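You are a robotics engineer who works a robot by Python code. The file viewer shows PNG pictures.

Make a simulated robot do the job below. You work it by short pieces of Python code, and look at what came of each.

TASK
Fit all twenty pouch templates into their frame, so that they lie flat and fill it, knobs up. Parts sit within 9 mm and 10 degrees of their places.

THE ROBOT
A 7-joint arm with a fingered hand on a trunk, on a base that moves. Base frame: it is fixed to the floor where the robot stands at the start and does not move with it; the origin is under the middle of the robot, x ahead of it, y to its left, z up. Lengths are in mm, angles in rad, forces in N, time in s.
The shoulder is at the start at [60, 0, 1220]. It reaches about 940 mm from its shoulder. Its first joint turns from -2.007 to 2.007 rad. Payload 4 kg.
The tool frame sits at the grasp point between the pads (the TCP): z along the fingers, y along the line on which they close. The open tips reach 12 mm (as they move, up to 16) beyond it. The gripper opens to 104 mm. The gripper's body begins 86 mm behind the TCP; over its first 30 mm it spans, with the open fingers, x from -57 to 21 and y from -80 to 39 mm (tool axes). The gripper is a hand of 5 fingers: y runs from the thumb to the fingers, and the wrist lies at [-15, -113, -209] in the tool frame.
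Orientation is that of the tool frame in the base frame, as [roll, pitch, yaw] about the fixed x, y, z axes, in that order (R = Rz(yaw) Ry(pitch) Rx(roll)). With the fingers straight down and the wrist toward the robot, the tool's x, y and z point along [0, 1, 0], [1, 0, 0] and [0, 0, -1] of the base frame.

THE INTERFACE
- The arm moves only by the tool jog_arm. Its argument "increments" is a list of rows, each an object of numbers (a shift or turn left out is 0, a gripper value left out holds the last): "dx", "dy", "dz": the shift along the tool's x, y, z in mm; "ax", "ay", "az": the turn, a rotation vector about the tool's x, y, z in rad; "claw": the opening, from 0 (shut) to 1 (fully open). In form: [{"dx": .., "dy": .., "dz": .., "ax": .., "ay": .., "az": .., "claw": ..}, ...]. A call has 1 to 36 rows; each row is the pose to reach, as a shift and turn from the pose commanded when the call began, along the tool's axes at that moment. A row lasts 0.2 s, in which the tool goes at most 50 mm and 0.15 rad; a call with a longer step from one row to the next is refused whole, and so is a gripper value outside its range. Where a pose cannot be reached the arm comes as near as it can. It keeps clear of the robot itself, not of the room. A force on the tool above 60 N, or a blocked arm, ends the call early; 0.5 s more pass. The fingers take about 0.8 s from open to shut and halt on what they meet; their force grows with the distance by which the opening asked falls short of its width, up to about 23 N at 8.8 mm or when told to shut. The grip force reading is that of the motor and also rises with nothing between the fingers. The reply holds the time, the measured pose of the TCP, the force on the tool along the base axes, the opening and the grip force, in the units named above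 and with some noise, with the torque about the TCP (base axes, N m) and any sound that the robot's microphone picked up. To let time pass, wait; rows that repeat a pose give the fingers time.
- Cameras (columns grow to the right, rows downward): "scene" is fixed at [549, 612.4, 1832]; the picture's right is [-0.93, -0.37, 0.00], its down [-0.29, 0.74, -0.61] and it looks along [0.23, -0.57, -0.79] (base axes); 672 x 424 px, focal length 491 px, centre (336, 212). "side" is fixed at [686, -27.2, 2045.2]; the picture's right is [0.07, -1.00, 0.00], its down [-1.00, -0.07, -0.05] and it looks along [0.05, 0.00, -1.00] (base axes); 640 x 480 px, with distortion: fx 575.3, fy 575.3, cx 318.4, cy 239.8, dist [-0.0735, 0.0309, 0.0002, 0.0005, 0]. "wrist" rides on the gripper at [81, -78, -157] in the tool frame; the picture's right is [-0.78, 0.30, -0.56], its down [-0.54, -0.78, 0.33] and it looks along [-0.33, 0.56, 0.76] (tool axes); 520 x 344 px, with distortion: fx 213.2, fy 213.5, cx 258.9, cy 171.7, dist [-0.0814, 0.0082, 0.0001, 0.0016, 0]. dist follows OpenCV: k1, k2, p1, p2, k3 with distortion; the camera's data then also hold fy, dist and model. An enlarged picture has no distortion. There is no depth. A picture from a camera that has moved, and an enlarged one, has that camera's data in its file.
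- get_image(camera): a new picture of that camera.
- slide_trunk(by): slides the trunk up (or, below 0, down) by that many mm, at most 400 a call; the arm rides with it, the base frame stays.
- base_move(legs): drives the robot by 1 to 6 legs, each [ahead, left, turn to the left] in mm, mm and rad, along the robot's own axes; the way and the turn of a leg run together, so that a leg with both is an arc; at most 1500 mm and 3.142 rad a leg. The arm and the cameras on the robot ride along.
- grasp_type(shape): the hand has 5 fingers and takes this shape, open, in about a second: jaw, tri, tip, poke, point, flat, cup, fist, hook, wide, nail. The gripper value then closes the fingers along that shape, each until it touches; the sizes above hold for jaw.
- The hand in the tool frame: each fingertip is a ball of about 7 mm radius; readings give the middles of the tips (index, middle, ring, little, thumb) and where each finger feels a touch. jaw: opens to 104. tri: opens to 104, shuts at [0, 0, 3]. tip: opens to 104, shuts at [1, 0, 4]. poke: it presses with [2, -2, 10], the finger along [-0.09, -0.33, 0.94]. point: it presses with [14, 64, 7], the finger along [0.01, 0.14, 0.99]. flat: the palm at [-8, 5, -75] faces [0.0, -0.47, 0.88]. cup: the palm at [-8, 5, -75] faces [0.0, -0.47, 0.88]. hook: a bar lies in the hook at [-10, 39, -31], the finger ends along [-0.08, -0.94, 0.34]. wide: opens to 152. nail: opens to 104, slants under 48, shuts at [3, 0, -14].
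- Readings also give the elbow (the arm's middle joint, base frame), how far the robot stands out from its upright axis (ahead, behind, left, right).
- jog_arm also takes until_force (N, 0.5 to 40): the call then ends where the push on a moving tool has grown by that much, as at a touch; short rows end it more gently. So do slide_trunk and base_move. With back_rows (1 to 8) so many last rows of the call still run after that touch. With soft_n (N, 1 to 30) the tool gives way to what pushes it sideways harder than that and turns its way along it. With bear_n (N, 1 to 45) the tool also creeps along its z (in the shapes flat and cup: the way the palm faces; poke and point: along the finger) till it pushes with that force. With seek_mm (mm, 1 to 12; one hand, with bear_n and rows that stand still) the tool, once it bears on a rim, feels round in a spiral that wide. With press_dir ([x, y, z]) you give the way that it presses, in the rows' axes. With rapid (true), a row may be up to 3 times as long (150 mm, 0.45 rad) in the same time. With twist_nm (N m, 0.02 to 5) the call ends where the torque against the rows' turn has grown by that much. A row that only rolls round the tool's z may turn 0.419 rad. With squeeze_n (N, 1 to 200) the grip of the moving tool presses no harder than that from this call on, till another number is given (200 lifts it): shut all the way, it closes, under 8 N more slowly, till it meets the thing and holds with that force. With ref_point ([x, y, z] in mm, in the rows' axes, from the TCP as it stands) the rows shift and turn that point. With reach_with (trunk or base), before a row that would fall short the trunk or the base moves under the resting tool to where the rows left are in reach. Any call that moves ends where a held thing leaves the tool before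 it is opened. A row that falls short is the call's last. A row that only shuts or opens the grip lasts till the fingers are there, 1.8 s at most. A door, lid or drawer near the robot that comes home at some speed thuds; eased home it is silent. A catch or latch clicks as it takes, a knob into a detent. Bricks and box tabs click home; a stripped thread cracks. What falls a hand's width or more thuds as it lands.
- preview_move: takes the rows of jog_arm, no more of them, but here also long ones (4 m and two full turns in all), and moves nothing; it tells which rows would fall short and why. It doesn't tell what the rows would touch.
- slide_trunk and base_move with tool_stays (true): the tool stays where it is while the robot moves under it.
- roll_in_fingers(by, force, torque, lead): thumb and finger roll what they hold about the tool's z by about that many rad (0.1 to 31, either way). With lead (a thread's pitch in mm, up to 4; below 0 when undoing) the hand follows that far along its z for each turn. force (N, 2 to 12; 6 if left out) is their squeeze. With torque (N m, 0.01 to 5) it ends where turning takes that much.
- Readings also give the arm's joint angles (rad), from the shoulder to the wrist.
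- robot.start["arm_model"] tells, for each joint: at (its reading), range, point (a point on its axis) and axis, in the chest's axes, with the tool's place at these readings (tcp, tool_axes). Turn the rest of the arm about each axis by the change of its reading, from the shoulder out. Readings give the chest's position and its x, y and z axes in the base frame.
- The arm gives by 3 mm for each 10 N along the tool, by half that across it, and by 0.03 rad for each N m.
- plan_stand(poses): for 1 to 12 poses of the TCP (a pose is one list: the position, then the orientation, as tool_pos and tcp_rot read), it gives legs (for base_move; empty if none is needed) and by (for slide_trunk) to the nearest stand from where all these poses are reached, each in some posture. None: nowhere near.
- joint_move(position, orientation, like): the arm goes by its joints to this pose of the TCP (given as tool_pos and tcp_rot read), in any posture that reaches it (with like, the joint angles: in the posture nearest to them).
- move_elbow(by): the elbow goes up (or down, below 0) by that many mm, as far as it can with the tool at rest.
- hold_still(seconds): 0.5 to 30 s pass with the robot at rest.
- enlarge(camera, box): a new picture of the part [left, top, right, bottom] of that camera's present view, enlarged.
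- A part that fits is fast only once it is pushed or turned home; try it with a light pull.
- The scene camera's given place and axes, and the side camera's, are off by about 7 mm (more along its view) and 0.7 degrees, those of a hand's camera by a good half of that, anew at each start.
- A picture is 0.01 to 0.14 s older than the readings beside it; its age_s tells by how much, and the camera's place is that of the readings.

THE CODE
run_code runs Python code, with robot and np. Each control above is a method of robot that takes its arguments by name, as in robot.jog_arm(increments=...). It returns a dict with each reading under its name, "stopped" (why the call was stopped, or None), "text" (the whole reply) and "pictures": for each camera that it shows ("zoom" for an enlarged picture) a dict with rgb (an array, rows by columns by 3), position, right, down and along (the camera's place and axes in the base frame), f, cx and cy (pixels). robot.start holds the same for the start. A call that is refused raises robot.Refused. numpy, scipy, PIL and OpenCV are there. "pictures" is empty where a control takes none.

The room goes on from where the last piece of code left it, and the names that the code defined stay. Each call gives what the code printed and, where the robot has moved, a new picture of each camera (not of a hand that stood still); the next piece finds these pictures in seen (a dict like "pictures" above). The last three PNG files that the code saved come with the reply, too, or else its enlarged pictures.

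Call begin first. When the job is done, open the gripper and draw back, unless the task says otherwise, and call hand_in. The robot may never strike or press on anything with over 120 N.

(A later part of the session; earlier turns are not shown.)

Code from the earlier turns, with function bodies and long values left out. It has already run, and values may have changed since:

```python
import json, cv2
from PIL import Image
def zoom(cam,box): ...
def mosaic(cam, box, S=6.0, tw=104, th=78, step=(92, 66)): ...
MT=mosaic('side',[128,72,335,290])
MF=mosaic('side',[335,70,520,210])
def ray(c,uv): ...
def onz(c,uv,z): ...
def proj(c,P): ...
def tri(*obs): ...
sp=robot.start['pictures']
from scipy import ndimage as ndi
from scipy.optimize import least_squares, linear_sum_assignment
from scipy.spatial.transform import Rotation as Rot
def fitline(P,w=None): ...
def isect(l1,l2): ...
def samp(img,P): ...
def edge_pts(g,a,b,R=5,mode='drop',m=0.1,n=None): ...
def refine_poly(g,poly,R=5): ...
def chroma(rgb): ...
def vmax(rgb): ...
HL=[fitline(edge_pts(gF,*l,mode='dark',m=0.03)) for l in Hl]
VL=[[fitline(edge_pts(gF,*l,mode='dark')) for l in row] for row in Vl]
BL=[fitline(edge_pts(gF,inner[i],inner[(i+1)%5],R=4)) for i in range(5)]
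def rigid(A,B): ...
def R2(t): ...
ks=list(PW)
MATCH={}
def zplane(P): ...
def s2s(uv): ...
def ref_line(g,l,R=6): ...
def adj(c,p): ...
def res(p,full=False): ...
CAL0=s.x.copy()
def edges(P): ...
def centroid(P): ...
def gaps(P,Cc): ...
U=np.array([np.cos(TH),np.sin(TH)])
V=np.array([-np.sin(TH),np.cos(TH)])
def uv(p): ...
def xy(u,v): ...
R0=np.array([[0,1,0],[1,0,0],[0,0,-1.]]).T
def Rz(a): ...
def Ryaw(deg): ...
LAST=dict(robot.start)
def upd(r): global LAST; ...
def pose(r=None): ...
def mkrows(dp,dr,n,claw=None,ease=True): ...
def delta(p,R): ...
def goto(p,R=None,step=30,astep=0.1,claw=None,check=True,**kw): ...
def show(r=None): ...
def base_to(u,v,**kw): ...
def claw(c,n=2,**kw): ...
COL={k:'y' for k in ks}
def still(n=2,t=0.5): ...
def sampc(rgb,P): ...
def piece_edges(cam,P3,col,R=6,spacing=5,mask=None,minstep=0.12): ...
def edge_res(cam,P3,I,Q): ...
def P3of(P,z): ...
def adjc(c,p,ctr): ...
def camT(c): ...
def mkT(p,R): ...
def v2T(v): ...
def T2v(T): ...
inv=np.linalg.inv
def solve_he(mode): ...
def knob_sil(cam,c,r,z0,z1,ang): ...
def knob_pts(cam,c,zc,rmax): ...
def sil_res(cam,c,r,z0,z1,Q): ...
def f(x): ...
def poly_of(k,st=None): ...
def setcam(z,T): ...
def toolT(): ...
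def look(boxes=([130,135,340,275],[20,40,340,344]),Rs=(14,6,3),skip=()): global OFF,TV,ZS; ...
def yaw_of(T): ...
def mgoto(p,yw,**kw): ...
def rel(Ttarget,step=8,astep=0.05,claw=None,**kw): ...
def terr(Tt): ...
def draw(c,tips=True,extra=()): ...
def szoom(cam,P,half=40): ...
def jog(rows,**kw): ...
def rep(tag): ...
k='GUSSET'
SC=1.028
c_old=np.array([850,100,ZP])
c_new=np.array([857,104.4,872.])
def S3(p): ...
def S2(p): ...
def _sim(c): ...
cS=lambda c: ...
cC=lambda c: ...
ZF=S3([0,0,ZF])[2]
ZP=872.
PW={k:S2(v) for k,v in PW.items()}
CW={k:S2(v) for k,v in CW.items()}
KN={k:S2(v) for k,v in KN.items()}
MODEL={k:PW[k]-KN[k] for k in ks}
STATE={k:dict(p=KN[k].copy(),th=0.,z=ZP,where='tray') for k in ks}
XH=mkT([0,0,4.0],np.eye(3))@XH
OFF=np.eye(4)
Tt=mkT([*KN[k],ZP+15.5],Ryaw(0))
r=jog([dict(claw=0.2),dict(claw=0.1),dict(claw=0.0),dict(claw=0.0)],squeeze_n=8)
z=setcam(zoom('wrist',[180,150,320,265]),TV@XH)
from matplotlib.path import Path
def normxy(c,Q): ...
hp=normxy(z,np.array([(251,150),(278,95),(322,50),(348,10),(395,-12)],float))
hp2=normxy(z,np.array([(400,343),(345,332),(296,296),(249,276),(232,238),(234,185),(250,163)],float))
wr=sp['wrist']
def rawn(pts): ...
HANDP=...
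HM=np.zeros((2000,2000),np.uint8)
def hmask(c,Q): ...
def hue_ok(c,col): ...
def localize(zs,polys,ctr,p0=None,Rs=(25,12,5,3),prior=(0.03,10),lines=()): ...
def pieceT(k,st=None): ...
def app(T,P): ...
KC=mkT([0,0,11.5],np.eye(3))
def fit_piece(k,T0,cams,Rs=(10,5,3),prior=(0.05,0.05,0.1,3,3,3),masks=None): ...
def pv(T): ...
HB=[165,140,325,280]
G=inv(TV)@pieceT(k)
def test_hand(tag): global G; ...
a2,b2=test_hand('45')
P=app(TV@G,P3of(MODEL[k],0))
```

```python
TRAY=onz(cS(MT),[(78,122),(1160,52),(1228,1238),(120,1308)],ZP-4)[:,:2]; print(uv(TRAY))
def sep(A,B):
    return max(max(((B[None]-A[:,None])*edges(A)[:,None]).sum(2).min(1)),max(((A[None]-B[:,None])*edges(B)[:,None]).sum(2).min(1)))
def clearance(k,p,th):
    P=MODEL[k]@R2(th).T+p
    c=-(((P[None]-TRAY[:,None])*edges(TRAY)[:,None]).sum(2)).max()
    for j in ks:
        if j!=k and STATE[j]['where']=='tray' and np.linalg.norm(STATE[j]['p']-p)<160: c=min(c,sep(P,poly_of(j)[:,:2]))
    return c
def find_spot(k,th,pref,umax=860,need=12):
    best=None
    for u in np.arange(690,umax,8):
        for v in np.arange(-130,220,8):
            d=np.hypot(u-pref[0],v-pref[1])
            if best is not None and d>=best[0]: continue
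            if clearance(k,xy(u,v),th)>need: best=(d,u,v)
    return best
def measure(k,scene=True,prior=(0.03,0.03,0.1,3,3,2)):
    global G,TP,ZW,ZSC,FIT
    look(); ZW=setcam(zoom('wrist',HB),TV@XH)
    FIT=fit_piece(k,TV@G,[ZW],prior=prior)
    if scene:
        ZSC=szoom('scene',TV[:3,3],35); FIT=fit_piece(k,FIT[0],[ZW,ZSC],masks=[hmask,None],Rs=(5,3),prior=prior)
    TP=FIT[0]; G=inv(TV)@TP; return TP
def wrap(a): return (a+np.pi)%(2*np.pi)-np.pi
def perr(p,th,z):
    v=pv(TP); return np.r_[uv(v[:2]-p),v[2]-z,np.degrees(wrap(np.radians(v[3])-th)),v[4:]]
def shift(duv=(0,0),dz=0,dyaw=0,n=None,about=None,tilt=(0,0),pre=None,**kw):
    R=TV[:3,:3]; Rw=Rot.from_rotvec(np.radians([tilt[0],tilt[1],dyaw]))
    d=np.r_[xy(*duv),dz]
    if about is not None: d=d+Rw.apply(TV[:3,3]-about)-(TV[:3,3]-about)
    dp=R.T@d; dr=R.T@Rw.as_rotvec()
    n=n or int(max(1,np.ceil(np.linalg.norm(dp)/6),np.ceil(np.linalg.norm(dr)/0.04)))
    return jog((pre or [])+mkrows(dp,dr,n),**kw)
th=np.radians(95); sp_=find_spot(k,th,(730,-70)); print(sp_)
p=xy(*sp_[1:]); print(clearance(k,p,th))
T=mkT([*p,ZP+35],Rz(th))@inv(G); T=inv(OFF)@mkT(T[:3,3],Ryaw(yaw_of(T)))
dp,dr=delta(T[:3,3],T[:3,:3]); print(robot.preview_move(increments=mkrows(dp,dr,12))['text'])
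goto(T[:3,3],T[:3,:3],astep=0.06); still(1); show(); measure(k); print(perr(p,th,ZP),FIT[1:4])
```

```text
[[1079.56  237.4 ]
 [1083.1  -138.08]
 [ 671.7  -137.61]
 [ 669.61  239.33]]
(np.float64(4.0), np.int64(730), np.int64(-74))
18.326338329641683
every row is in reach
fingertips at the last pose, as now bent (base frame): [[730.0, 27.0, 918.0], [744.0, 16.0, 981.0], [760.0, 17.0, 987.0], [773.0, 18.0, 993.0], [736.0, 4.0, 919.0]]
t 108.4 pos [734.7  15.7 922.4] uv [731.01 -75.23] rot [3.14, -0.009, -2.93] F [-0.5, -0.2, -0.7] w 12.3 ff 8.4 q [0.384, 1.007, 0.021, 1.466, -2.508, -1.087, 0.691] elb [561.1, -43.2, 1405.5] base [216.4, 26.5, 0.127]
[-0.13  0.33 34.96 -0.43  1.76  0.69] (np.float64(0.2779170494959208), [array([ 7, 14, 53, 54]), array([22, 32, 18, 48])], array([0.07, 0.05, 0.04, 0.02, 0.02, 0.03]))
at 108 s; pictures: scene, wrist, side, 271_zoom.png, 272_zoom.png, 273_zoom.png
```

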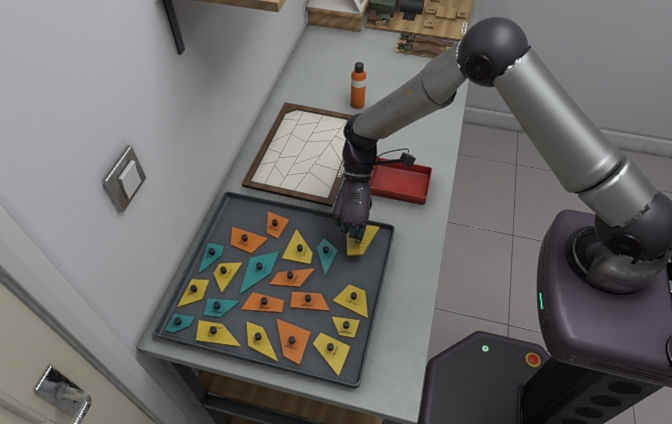

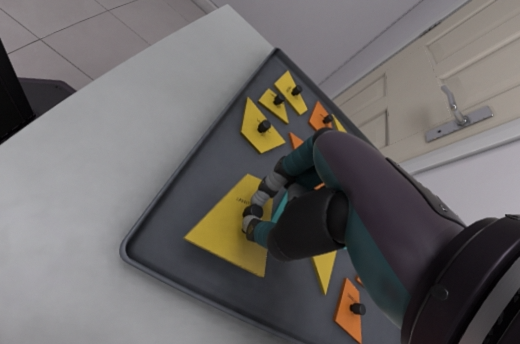

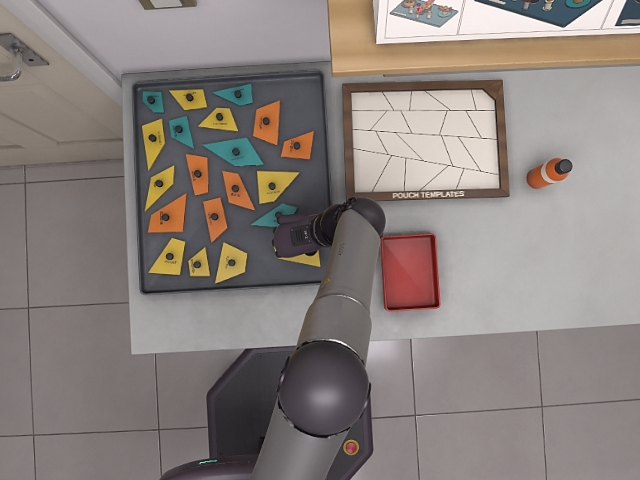

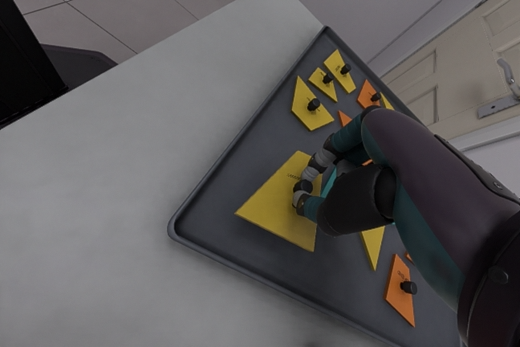

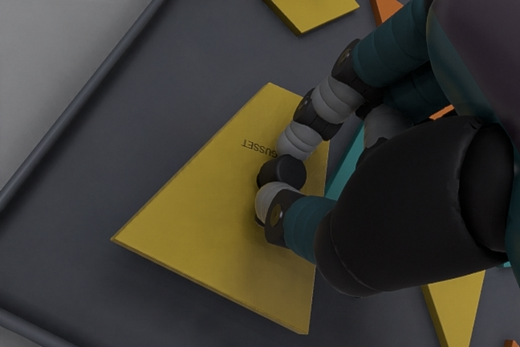

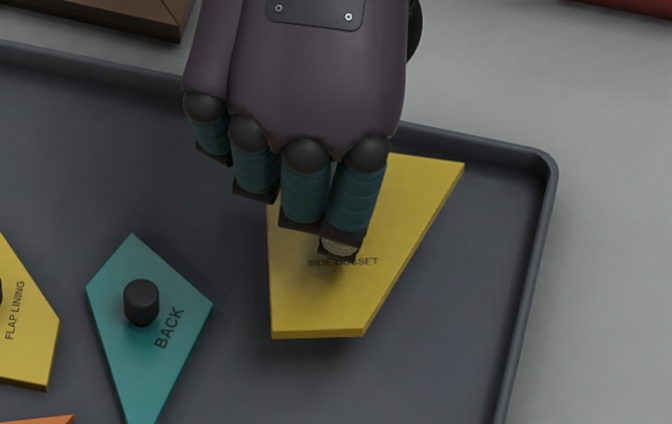

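```python
def fit_flat(k,st,cams,masks,Rs=(10,5,3),freez=False):
    T0=pieceT(k,st); o=fit_piece(k,T0,cams,Rs=Rs,prior=(0.03,0.03,0.1,3,3,2) if freez else (1e-5,1e-5,0.2,10,10,1e-3),masks=masks)
    v=pv(o[0]); return dict(p=v[:2],th=np.radians(v[3]),z=st['z'],where=st['where']),o
shift(dz=-27); still(1); measure(k); print(perr(p,th,ZP),FIT[1:3])
e=perr(p,th,ZP); shift(dz=-e[2]-0.7,n=4); still(1,1); measure(k); print(perr(p,th,ZP),FIT[1:3],LAST['force'])
st=dict(p=p,th=th,z=ZP,where='tray')
def flat_now(tag):
    look(); zw=setcam(zoom('wrist',HB),TV@XH); s1,o=fit_flat(k,st,[zw],[hmask]); zc=szoom('scene',TV[:3,3],35); s2,o2=fit_flat(k,st,[zc],[None])
    print(tag,uv(s1['p']-p),np.degrees(s1['th']-th).round(2),o[1].round(2),'| scene',uv(s2['p']-p),np.degrees(s2['th']-th).round(2),o2[1].round(2),'tool z',TV[2,3]-ZP,LAST['force'],LAST['width'],LAST['finger_force'])
flat_now('held')
jog([dict(claw=c) for c in (0.12,0.15,0.2,0.28,0.28)]); still(1); flat_now('open')
shift(dz=30); still(1); flat_now('up')
```

```text
[ 0.21 -0.59  8.09 -0.24  1.69  0.47] (np.float64(0.15388828232199359), [array([ 7, 13, 53, 55]), array([22, 31, 18, 48])])
[ 0.09  0.24  0.48 -0.16  0.57  0.06] (np.float64(0.08396582233069694), [array([ 7, 13, 54, 55]), array([22, 31, 18, 47])]) [0.7, 0.1, 2.9]
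held [0.23 0.35] -0.23 0.11 | scene [ 0.19 -0.12] -0.0 0.08 tool z 14.725121461175604 [0.7, 0.1, 2.9] 12.4 7.6
open [0.31 0.31] -0.19 0.1 | scene [ 0.2  -0.13] -0.02 0.1 tool z 14.033027514935497 [-0.3, 0.7, -0.7] 30.6 0.0
up [0.11 0.29] -0.23 0.1 | scene [ 0.18 -0.18] -0.02 0.08 tool z 44.09757073999094 [0.4, 0.4, -0.3] 30.6 0.1
at 117 s; pictures: scene, wrist, side, 300_zoom.png, 301_zoom.png, 302_zoom.png
```

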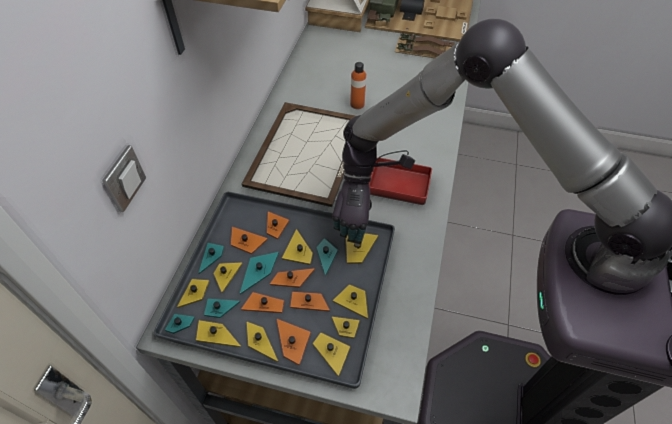

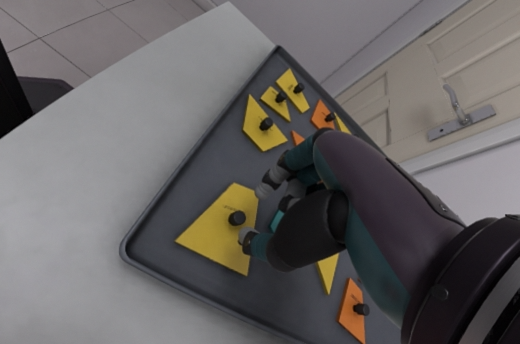

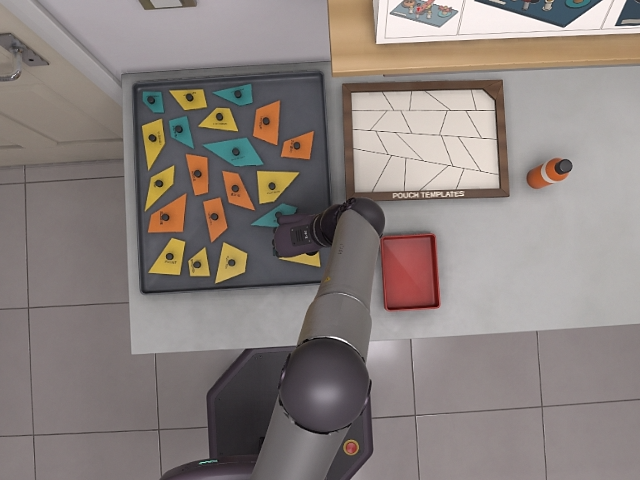

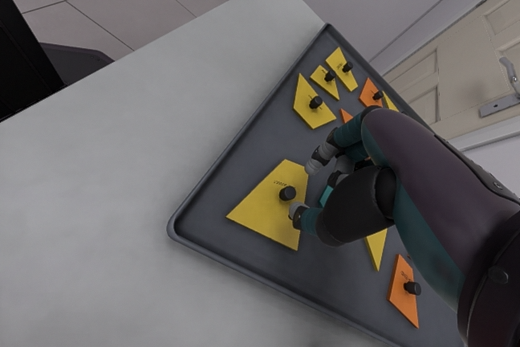

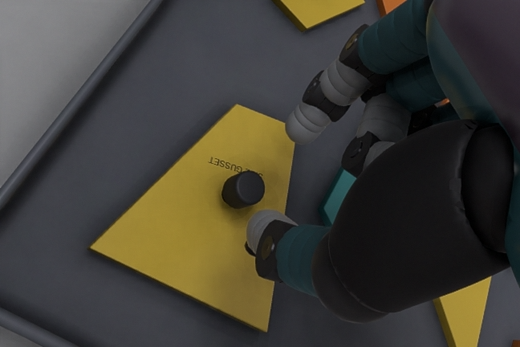

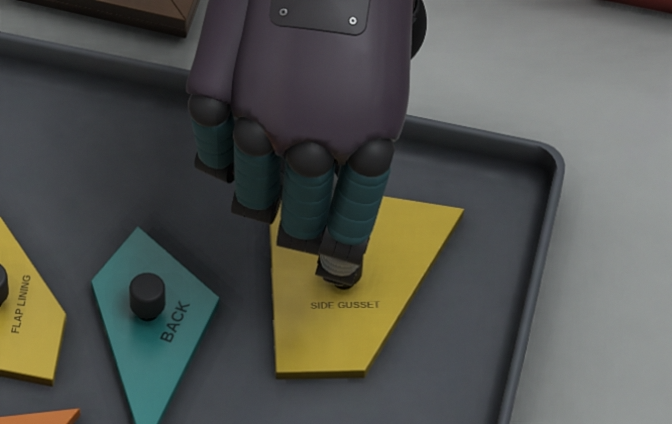

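```python
zc=szoom('scene',TV[:3,3],35); STATE[k],o=fit_flat(k,st,[zc],[None]); print(STATE[k])
def line_obs(cam,lines,R):
    H,W=cam['rgb'].shape[:2]; g=cam['rgb'].astype(np.float32).mean(2); ch=chroma(cam['rgb']); A=[];B=[];Q=[]
    rr=np.arange(-R-4,R+4.01,0.25)
    for a3,b3 in lines:
        if min((a3-cam['position'])@cam['along'],(b3-cam['position'])@cam['along'])<30: continue
        a,b=proj(cam,[a3,b3]); L=np.linalg.norm(b-a)
        if L>3000 or L<10: continue
        t=(b-a)/L; n=np.array([t[1],-t[0]]); ss=np.linspace(0.08,0.92,max(3,int(L/8))); Bs=a+ss[:,None]*(b-a); P=Bs[:,None]+rr[None,:,None]*n
        ok=(P[...,0]>1).all(1)&(P[...,0]<W-2).all(1)&(P[...,1]>1).all(1)&(P[...,1]<H-2).all(1)
        P=P[ok];Bs=Bs[ok]
        if not len(P): continue
        Vv=ndi.gaussian_filter1d(samp(g,P),2.5,axis=1,mode='nearest'); Cv=samp(ch,P)
        S=np.minimum(Vv[:,:-28],Vv[:,28:])-Vv[:,14:-14]
        for j in range(len(P)):
            kk=S[j].argmax()+14; kk=kk-3+Vv[j,kk-3:kk+4].argmin()
            if kk<15 or kk>len(rr)-16: continue
            l,r_,m=Vv[j,kk-14],Vv[j,kk+14],Vv[j,kk]
            if min(l,r_)<60 or min(l,r_)-m<0.1*min(l,r_) or abs(l-r_)>0.12*l or Cv[j,kk-14]>0.2*l or Cv[j,kk+14]>0.2*r_: continue
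            w=np.clip(min(l,r_)-Vv[j,kk-10:kk+11],0,None); w=np.clip(w-0.3*w.max(),0,None)
            A.append(a3);B.append(b3);Q.append(Bs[j]+n*(w*rr[kk-10:kk+11]).sum()/w.sum())
    A,B,Q=[np.array(x).reshape(-1,d) for x,d in((A,3),(B,3),(Q,2))]
    if len(Q) and cam['f']<1400: m=hmask(cam,Q); A,B,Q=A[m],B[m],Q[m]
    return A,B,Q
def line_res(cam,A,B,Q):
    a,b=proj(cam,A),proj(cam,B); t=b-a; t/=np.linalg.norm(t,axis=1,keepdims=True); return (Q-a)[:,0]*t[:,1]-(Q-a)[:,1]*t[:,0]
def cell_lines():
    filled={MATCH[j][0] for j in ks if STATE[j]['where']=='frame'}
    L=[]
    for (r,c),P in CW.items():
        if (r,c) in filled: continue
        P3=P3of(P,ZF)
        if c<4 and (r,c+1) not in filled: L.append((P3[1],P3[2]))
        if r<3: L.append((P3[-2],P3[-1]))
    return L
print(uv(CW[0,0]),uv(CW[0,4]),uv(CW[3,0]),uv(CW[3,4]))
def look(boxes=([130,135,340,275],[20,40,340,344]),Rs=(14,6,3),skip=()):
    global OFF,TV,ZS,LK
    zs=[zoom('wrist',b) for b in boxes]
    Tt=OFF@toolT(); zs=[setcam(z,Tt@XH) for z in zs]
    pl=[(poly_of(k),COL[k]) for k in ks if STATE[k]['where']!='hand' and k not in skip and np.linalg.norm(STATE[k]['p']-Tt[:2,3])<330]
    p,e,n=localize(zs,pl,Tt[:3,3],Rs=Rs,lines=cell_lines() if uv(Tt[:3,3])[1]<-60 else ())
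    ZS=[adjc(z,p,Tt[:3,3]) for z in zs]
    TV=camT(ZS[0])@inv(XH); OFF=TV@inv(toolT()); LK=(round(float(e),2),n,np.round(p[3:],1),np.round(np.degrees(p[:3]),2))
    return TV,e,n
shift(dz=50); mgoto([*xy(800,-30),ZP+110],0,astep=0.08); show()
```

```text
{'p': array([733.75,  16.64]), 'th': np.float64(1.6577395441299616), 'z': 872.0, 'where': 'tray'}
[[1049.66 -204.38]
 [1048.02 -269.34]
 [1007.35 -291.14]
 [1011.93 -203.41]] [[1043.29 -456.57]
 [1042.71 -479.38]
 [1017.2  -503.36]
 [ 996.3  -502.84]
 [ 998.36 -463.38]] [[ 931.62 -201.35]
 [ 913.13 -279.62]
 [ 839.11 -233.99]
 [ 839.98 -199.  ]] [[ 878.   -428.32]
 [ 861.18 -499.49]
 [ 832.56 -498.78]
 [ 834.79 -408.41]]
t 124.2 pos [796.   70.1 983.1] uv [798.56 -28.82] rot [-3.139, 0.005, 1.706] F [1.3, -0.6, 0.1] w 30.6 ff 0.1 q [0.033, 0.691, -0.091, 1.894, -0.904, -0.141, 0.84] elb [496.9, 55.0, 1491.1] base [216.4, 26.5, 0.127]
at 124 s; pictures: scene, wrist, side, 304_zoom.png
```

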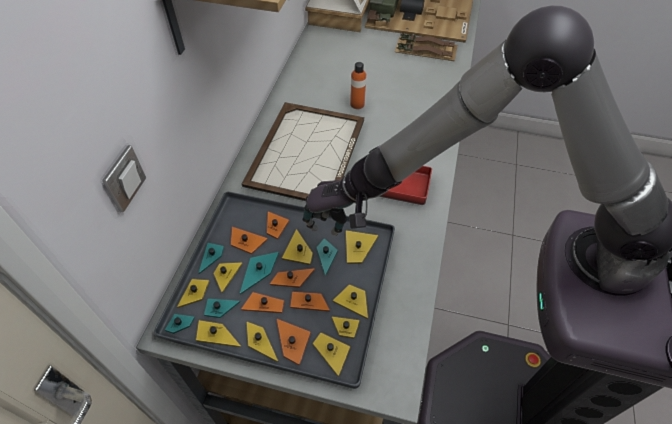

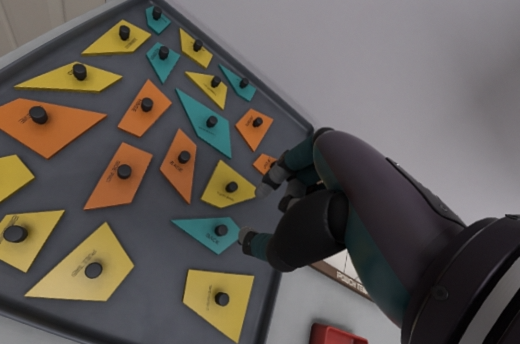

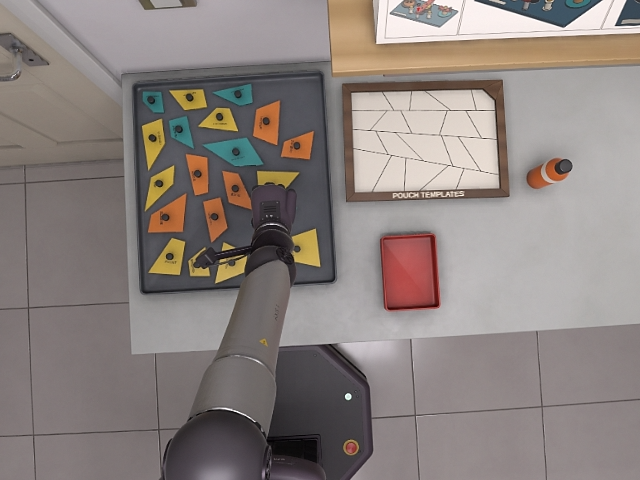

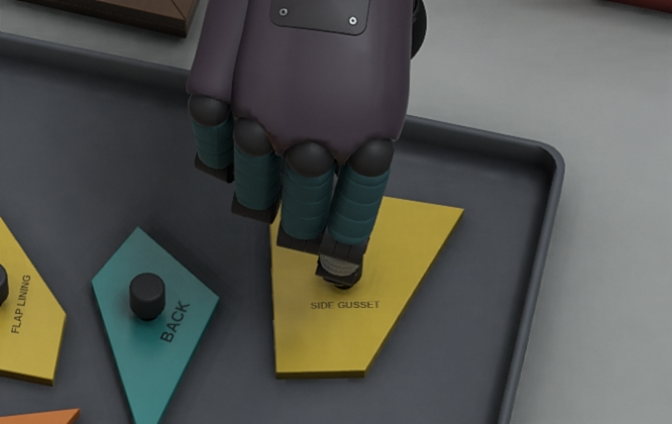

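```python
r=base_to(220,-330); show(); print(uv(r['robot x, y, heading'][:2]))
FV=[]
for (u,v,z,yw) in [(900,-330,930,0),(1000,-300,920,0),(980,-430,920,-20),(880,-420,920,25),(900,-250,920,30)]:
    mgoto([*xy(u,v),z],yw); still(1); look(Rs=(20,8,3)); print(LK,pv(OFF),LAST['joint angles'],LAST['elbow'])
    FV.append((TV.copy(),ZS))
def drawL(c):
    im=c['rgb'].copy()
    for P in CW.values(): cv2.polylines(im,[np.int32(proj(c,P3of(P,ZF))*16)],True,(255,0,0),1,cv2.LINE_AA,4)
    return im
Image.fromarray(np.vstack([np.hstack([drawL(FV[i][1][j]) for i in (1,2,3)]) for j in (0,1)])).save('a.png')
```

```text
t 126.8 pos [ 837.1 -259.8  982.7] uv [ 798.57 -361.27] rot [-3.14, 0.007, 1.702] F [0.3, -0.9, -0.1] w 30.6 ff 0.0 q [0.03, 0.691, -0.093, 1.894, -0.904, -0.141, 0.84] elb [537.9, -273.7, 1488.4] base [259.1, -305.1, 0.119]
[ 219.4  -334.79]
(0.09, 318, array([ 1. , -0.4,  1.3]), array([-0.14, -0.02,  0.12])) [ 3.98  5.1  -1.86 -0.38  0.01 -0.13] [0.077, 0.977, 0.08, 1.496, -0.908, 0.038, 0.829] [605.5, -282.2, 1416.8]
(0.07, 308, array([0. , 1. , 0.1]), array([0.11, 0.1 , 0.05])) [ 2.31  6.92  0.34 -0.33  0.12 -0.04] [0.171, 1.26, 0.426, 1.002, -0.918, 0.37, 0.6] [648.2, -309.9, 1326.7]
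(0.07, 366, array([ 0.5, -0.7, -0.1]), array([-0.08,  0.05, -0.12])) [ 2.6   7.05  0.67 -0.45  0.03  0.01] [0.209, 1.189, 0.175, 1.084, -0.857, 0.328, 0.887] [641.2, -323.7, 1351.8]
(0.07, 255, array([-1.5,  0.1,  0.6]), array([-0.11, -0.08,  0.14])) [ 1.5   3.14 -0.57 -0.31 -0.07 -0.06] [0.846, 1.307, 0.951, 1.41, -1.014, 0.391, -0.202] [572.2, -516.6, 1311.4]
(0.08, 215, array([ 0.5,  0.4, -0.5]), array([ 0.25,  0.07, -0.08])) [ 1.14  8.94  0.6  -0.39  0.18  0.  ] [0.435, 1.206, 0.756, 1.396, -1.047, 0.271, 0.147] [625.7, -396.6, 1343.4]
at 138 s; pictures: scene, wrist, side, a.png
```

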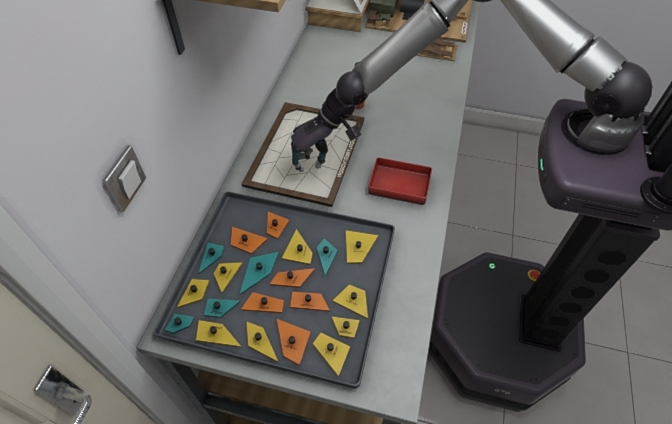

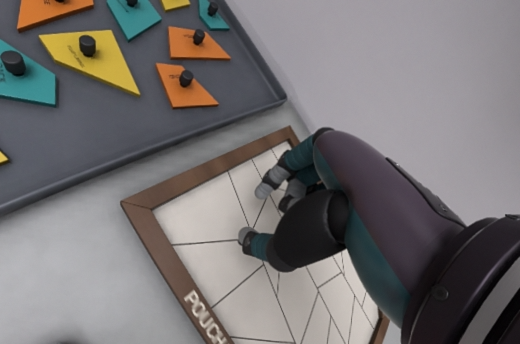

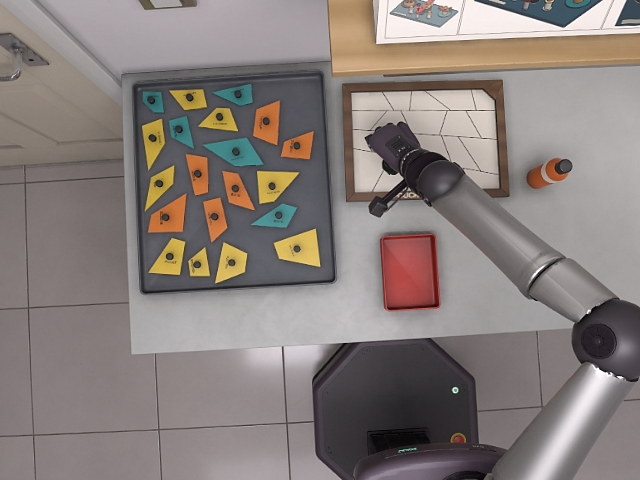

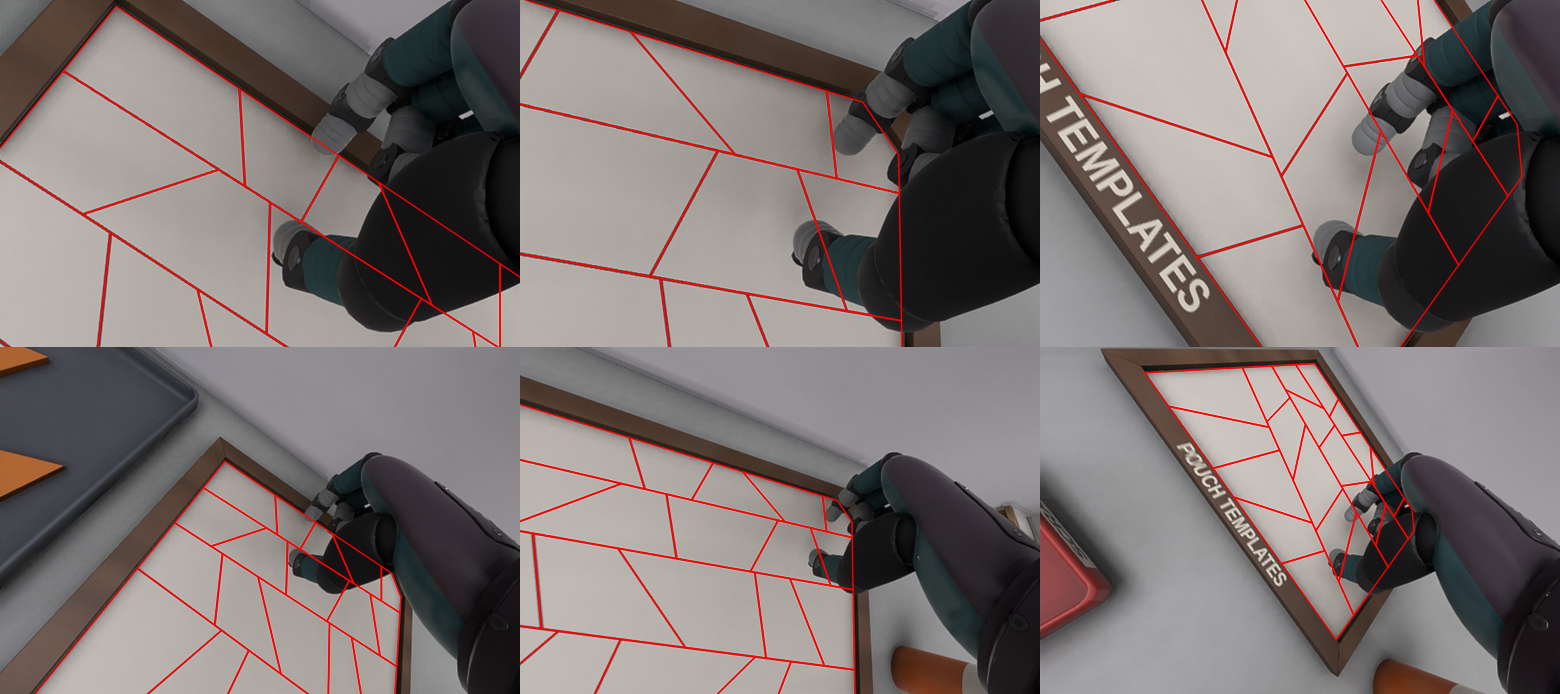

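```python
def wzoom(P,half=30):
    c=setcam(sp['wrist'],TV@XH); q=proj(c,P)[0]; hw=half*520/344
    x0=int(np.clip(q[0]-hw,0,520-2*hw)); y0=int(np.clip(q[1]-half,0,344-2*half))
    return setcam(zoom('wrist',[x0,y0,x0+2*hw,y0+2*half]),TV@XH)
def ortho(c,ctr,z,half=15,S=16):
    g=np.arange(-half,half,1/S); uu,vv=np.meshgrid(-g,-g,indexing='ij'); P=ctr[None,None,:2]+uu[...,None]*U+vv[...,None]*V
    q=proj(c,P3of(P.reshape(-1,2),z)).reshape(len(g),len(g),2).astype(np.float32)
    im=cv2.remap(c['rgb'],q[...,0],q[...,1],cv2.INTER_CUBIC); f=lambda P:np.c_[(half-uv(P[:,:2]-ctr[:2])[:,1])*S,(half-uv(P[:,:2]-ctr[:2])[:,0])*S]
    return im,f
def wallpic(P):
    c=wzoom([*P,ZF]); im,f=ortho(c,P,ZF); im=np.clip(im*1.4,0,255).astype(np.uint8)
    for Q in CW.values():
        for a,b in zip(Q,np.roll(Q,-1,0)):
            L=np.linalg.norm(b-a)
            for q in f(a+np.arange(0,L,1.5)[:,None]*(b-a)/L): cv2.circle(im,tuple(np.int32(q)),1,(255,0,0),-1)
    return im
ims=[wallpic(CW[3,0][3]+xy(5,-5)),wallpic(CW[3,0][0]+xy(0,-3))]
mgoto([*xy(1000,-260),915],0); still(1); look(); print(LK); ims.append(wallpic(CW[0,0][0]+xy(-5,-5)))
mgoto([*xy(990,-470),915],-15); still(1); look(); print(LK); ims.append(wallpic(CW[0,4][1]+xy(-5,3)))
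mgoto([*xy(860,-480),915],-50); still(1); look(); print(LK); ims.append(wallpic(CW[3,4][3]+xy(3,0)))
ims.append(wallpic(CW[2,4][1]+xy(0,3)))
Image.fromarray(np.vstack([np.hstack(ims[:3]),np.hstack(ims[3:])])).save('a.png')
```

```text
(0.07, 253, array([0.4, 1.4, 0.5]), array([-0.17,  0.04,  0.01]))
(0.09, 333, array([ 1.5, -1.7, -0.8]), array([-0.03,  0.02,  0.03]))
(0.09, 326, array([-0.8, -0.2,  0.3]), array([-0.07, -0.04, -0.  ]))
at 145 s; pictures: scene, wrist, side, a.png
```

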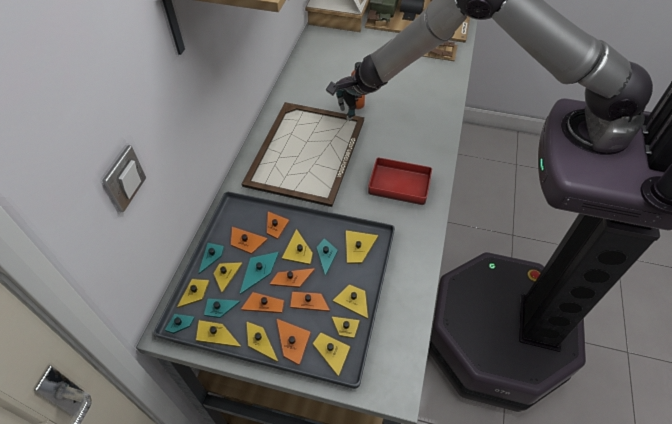

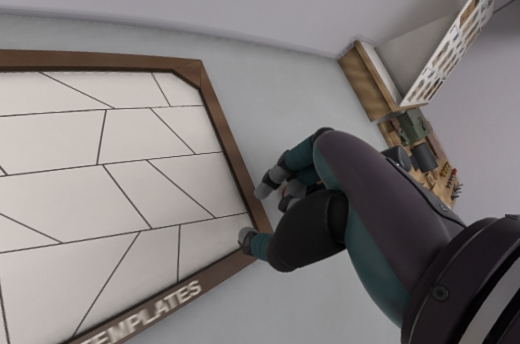

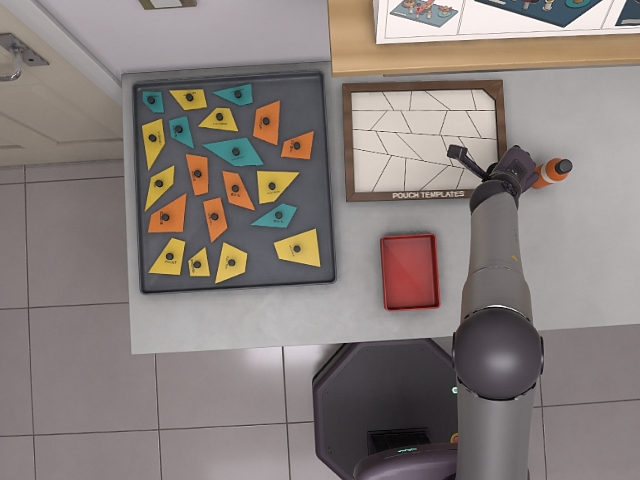

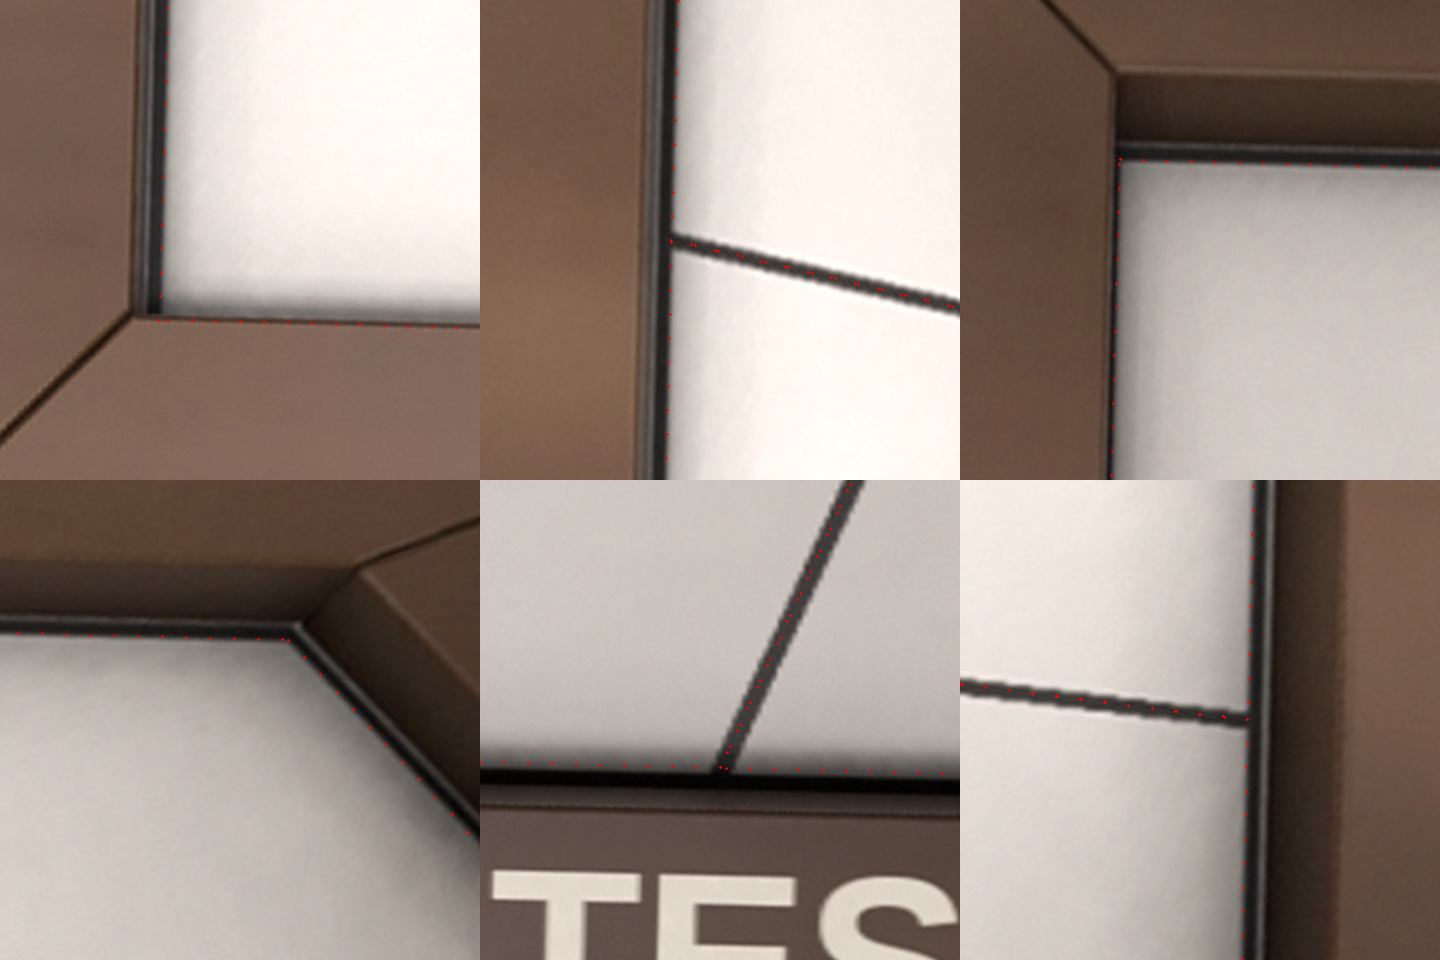

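```python
shift(dz=40,duv=(0,40)); 
# corrected cell outlines (border lines to their centres)
def toW(L):
    n=L[:2]; p0=-L[2]*n; t=np.array([-n[1],n[0]]); c0=np.array([550,430.]); p0=p0+t*((c0-p0)@t)
    P=onz(cS(MF),[p0-200*t,p0+200*t],ZF)[:,:2]; d=P[1]-P[0]; nn=np.array([d[1],-d[0]])/np.linalg.norm(d); return np.r_[nn,-nn@P[0]]
FC=np.mean([v.mean(0) for v in CW.values()],0)
BW=[]
for L,o in zip(BL,(0.42,0.42,0.42,0.75,0.42)):
    l=toW(L); l=l if l[:2]@FC+l[2]<0 else -l; l[2]-=o; BW.append(l)
HW=[toW(L) for L in HL]; VW=[[toW(L) for L in row] for row in VL]; rowsW=[BW[0]]+HW+[BW[3]]
for r in range(4):
    vs=[BW[4]]+VW[r]+[BW[2]]
    for c in range(5):
        Ls=[rowsW[r],vs[c+1],rowsW[r+1],vs[c]] if (r,c)!=(0,4) else [rowsW[r],BW[1],vs[c+1],rowsW[r+1],vs[c]]
        CW[r,c]=np.array([isect(Ls[i-1],Ls[i]) for i in range(len(Ls))])
TARGET={};CELL={}
for k in ks:
    c,s_=MATCH[k]; Cc=np.roll(CW[c],-s_,0); CELL[k]=Cc; th,t,e=rigid(MODEL[k],Cc)
    o=least_squares(lambda p:(gaps(MODEL[k]@R2(p[0]).T+p[1:3],Cc)-p[3]).ravel(),np.r_[th,t,0.7]); TARGET[k]=dict(p=o.x[1:3],th=o.x[0],inset=o.x[3])
    print(k,c,uv(o.x[1:3]),round(np.degrees(o.x[0]),1),round(o.x[3],2),np.abs(o.fun).max().round(2),end=' | ')
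print()
for k in ks:
    d=sorted([(np.linalg.norm(TARGET[j]['p']-TARGET[k]['p']).round(0),j,np.degrees(np.arctan2(*uv(TARGET[j]['p']-TARGET[k]['p'])[::-1])).round(0)) for j in ks if j!=k])[:2]
    print(k,[(float(a),b,float(c)) for a,b,c in d])
print('switch',uv(tri((cS(sp['side']),(168,3)),(cC(sp['scene']),(130,185)))[0]),tri((cS(sp['side']),(168,3)),(cC(sp['scene']),(130,185))))
hh=tri((cS(sp['side']),(17,68)),(cC(sp['scene']),(82,410))); print('handle',uv(hh[0]),hh)
def tv_now(): return OFF@toolT()
def base_uv(): return uv(LAST['robot x, y, heading'][:2])
def wrist_uv(p,yw): return uv(np.r_[p[:2],0]+Ryaw(yw)@[-15,-113,-209])
def safe_goto(p,yw,**kw):
    T=inv(OFF)@mkT(p,Ryaw(yw)); dp,dr=delta(T[:3,3],T[:3,:3]); n=int(max(2,np.ceil(np.linalg.norm(dp)/30),np.ceil(np.linalg.norm(dr)/0.1)))
    t=robot.preview_move(increments=mkrows(dp,dr,n))['text']
    assert t.startswith('every row is in reach'),t
    r=goto(T[:3,3],T[:3,:3],**kw); assert not r['stopped']; return r
ZC=ZP+80
def travel(p,yw,z,astep=0.08):
    """go at carrying height to above p with yaw yw, moving the base if that is needed"""
    T=tv_now(); w=wrist_uv(p,yw); b=base_uv()
    if T[2,3]<ZC-10: safe_goto([*T[:2,3],ZC],yaw_of(T)); T=tv_now()
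    d=np.hypot(w[0]-b[0]-60,w[1]-b[1])
    if (d>645 and abs(w[1]-b[1])>40) or abs(w[1]-b[1])>200:
        vb=float(np.clip(w[1],-400,260)); c=uv(T[:3,3])
        vv=float(np.clip(uv(p)[1]-vb,-110,110)); 
        v_mid=float(np.clip(b[1]+vv,-440,230))
        safe_goto([*xy(min(c[0],900,max(uv(p)[0],780)),v_mid),ZC],np.clip(yw,-30,30),astep=astep)
        r=base_to(222,vb); assert not r['stopped']; assert base_uv()[0]<236,base_uv()
        still(1)
    safe_goto([*p[:2],ZC],yw,astep=astep)
    if z<ZC: safe_goto([*p[:2],z],yw)
    still(1)
GZ=15.5; SQ=12
def pick(k,yw):
    global G,Tt
    st=STATE[k]; z0=st['z']
    if abs(LAST['width']-26)>5: claw(0.25)
    travel(st['p'],yw,z0+55); look(Rs=(20,8,3)); assert LK[1]>80 and LK[0]<0.4,LK
    s1,o=fit_flat(k,st,[setcam(zoom('wrist',[150,150,320,290]),TV@XH)],[hmask]); print('seen',uv(s1['p']-st['p']),np.degrees(s1['th']-st['th']).round(2),LK)
    assert np.linalg.norm(s1['p']-st['p'])<2
    pk=st['p']-Ryaw(yw)[:2,0]*0.5
    Tt=mkT([*pk,z0+33],Ryaw(yw)); rel(Tt); still(1); look(Rs=(8,3))
    e=terr(Tt); assert np.abs(e[:3]).max()<3,e
    r=shift(-e[:2]*0.8,dz=-(e[2]+33-GZ),n=4,until_force=6); assert not r['stopped']; still(1); look(Rs=(8,3)); Tt[2,3]=z0+GZ; e=terr(Tt)
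    for i in range(2):
        if np.hypot(*e[:2])<0.9 and abs(e[2])<0.9: break
        shift(-e[:2]*0.8,dz=-e[2]*0.8); still(1); look(Rs=(8,3)); e=terr(Tt)
    G=inv(TV)@pieceT(k)
    r=jog([dict(claw=0.18),dict(claw=0.1),dict(claw=0.0),dict(claw=0.0)],squeeze_n=SQ); print('grip',e,r['width'],r['finger_force'])
    assert 10<r['width']<15.5 and r['finger_force']>SQ*0.6
    st['where']='hand'
    jog([dict(dz=-3),dict(dz=-9),dict(dz=-18),dict(dz=-30)]); still(1)
    zw=setcam(zoom('wrist',HB),tv_now()@XH); o=fit_piece(k,tv_now()@G,[zw],prior=(0.03,0.03,0.1,3,3,1)); G=inv(tv_now())@o[0]
    print('in hand',pv(mkT([0,0,0],R0)@G),o[1].round(2),o[2],LAST['width']); 
k='FLAP'; pick(k,8); show()
```

```text
RAIN (0, 4) [1019.63 -481.31] -177.7 0.78 0.12 | BELT (2, 0) [ 945.96 -231.35] 168.4 0.76 0.15 | HOOK (0, 2) [1024.75 -355.67] 167.7 0.79 0.13 | LIDLIN (1, 1) [ 984.82 -286.24] 3.7 0.73 0.07 | DIVIDER (1, 2) [ 978.7 -353.5] 93.4 0.69 0.05 | ZIP (1, 4) [ 967.53 -479.01] 98.2 0.66 0.11 | CORNER (0, 3) [1022.41 -422.4 ] -98.1 0.76 0.04 | KEEPER (1, 0) [ 989.85 -229.82] 76.8 0.77 0.08 | MESH (2, 2) [ 922.99 -356.84] -12.9 0.75 0.09 | HINGE (3, 4) [ 851.19 -458.79] 78.3 0.75 0.1 | LID (2, 1) [ 934.86 -289.35] 89.5 0.78 0.09 | BASE (2, 3) [ 912.04 -418.75] 7.4 0.7 0.07 | FLAP (3, 2) [ 866.35 -334.33] -8.0 0.79 0.17 | SLEEVE (2, 4) [ 902.74 -471.42] 90.7 0.68 0.09 | SIDEPAD (0, 0) [1029.41 -241.72] 78.2 0.73 0.02 | BACK (3, 3) [ 858.5 -391.2] 6.9 0.89 0.19 | FRONT (3, 1) [ 873.64 -280.6 ] 5.7 0.8 0.1 | BINDING (0, 1) [1027.08 -303.67] 82.2 0.78 0.06 | PULL (1, 3) [ 972.48 -423.8 ] 97.4 0.66 0.07 | GUSSET (3, 0) [ 880.66 -228.24] 167.9 0.78 0.22 | 
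RAIN [(52.0, 'ZIP', 177.0), (59.0, 'CORNER', 87.0)]
BELT [(44.0, 'KEEPER', 2.0), (59.0, 'LID', -101.0)]
HOOK [(46.0, 'DIVIDER', 177.0), (52.0, 'BINDING', 87.0)]
LIDLIN [(46.0, 'BINDING', -22.0), (50.0, 'LID', -176.0)]
DIVIDER [(46.0, 'HOOK', -3.0), (56.0, 'MESH', -177.0)]
ZIP [(52.0, 'RAIN', -3.0), (55.0, 'PULL', 85.0)]
CORNER [(50.0, 'PULL', -178.0), (59.0, 'RAIN', -93.0)]
KEEPER [(41.0, 'SIDEPAD', -17.0), (44.0, 'BELT', -178.0)]
MESH [(56.0, 'DIVIDER', 3.0), (61.0, 'FLAP', 158.0)]
HINGE [(53.0, 'SLEEVE', -14.0), (68.0, 'BACK', 84.0)]
LID [(50.0, 'LIDLIN', 4.0), (59.0, 'BELT', 79.0)]
BASE [(53.0, 'SLEEVE', -100.0), (60.0, 'BACK', 153.0)]
FLAP [(54.0, 'FRONT', 82.0), (57.0, 'BACK', -98.0)]
SLEEVE [(53.0, 'BASE', 80.0), (53.0, 'HINGE', 166.0)]
SIDEPAD [(41.0, 'KEEPER', 163.0), (62.0, 'BINDING', -92.0)]
BACK [(57.0, 'FLAP', 82.0), (60.0, 'BASE', -27.0)]
FRONT [(53.0, 'GUSSET', 82.0), (54.0, 'FLAP', -98.0)]
BINDING [(46.0, 'LIDLIN', 158.0), (52.0, 'HOOK', -93.0)]
PULL [(50.0, 'CORNER', 2.0), (55.0, 'ZIP', -95.0)]
GUSSET [(53.0, 'FRONT', -98.0), (65.0, 'BELT', -3.0)]
switch [1117.2    98.58] (array([1096.45,  235.92, 1178.46]), [np.float64(2.547808178706089), np.float64(2.5478081787057265)])
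handle [1097.11  437.1 ] (array([1034.67,  569.35,  989.66]), [np.float64(4.259583452131676), np.float64(4.259583452131604)])
seen [-0.02 -0.01] 0.01 (0.17, 446, array([-3.2,  0.2,  2.1]), array([ 0.15, -0.17, -0.06]))
grip [-0.58 -0.49  0.64 -0.31 -0.24  0.15] 11.9 12.5
in hand [ -0.22   1.96 -15.51 -14.74   0.9    1.33] 0.12 [array([13,  7, 20, 42])] 12.0
t 164.1 pos [857.7  77.1 918.7] uv [860.65 -29.5 ] rot [3.139, 0.005, 1.845] F [0.9, 0.0, -0.2] w 12.0 ff 12.2 q [-0.162, 0.953, -0.23, 1.649, -1.112, -0.246, 1.114] elb [561.7, 60.3, 1424.0] base [226.2, -30.5, 0.126]
at 164 s; pictures: scene, wrist, side, 368_zoom.png, 369_zoom.png, 373_zoom.png
```

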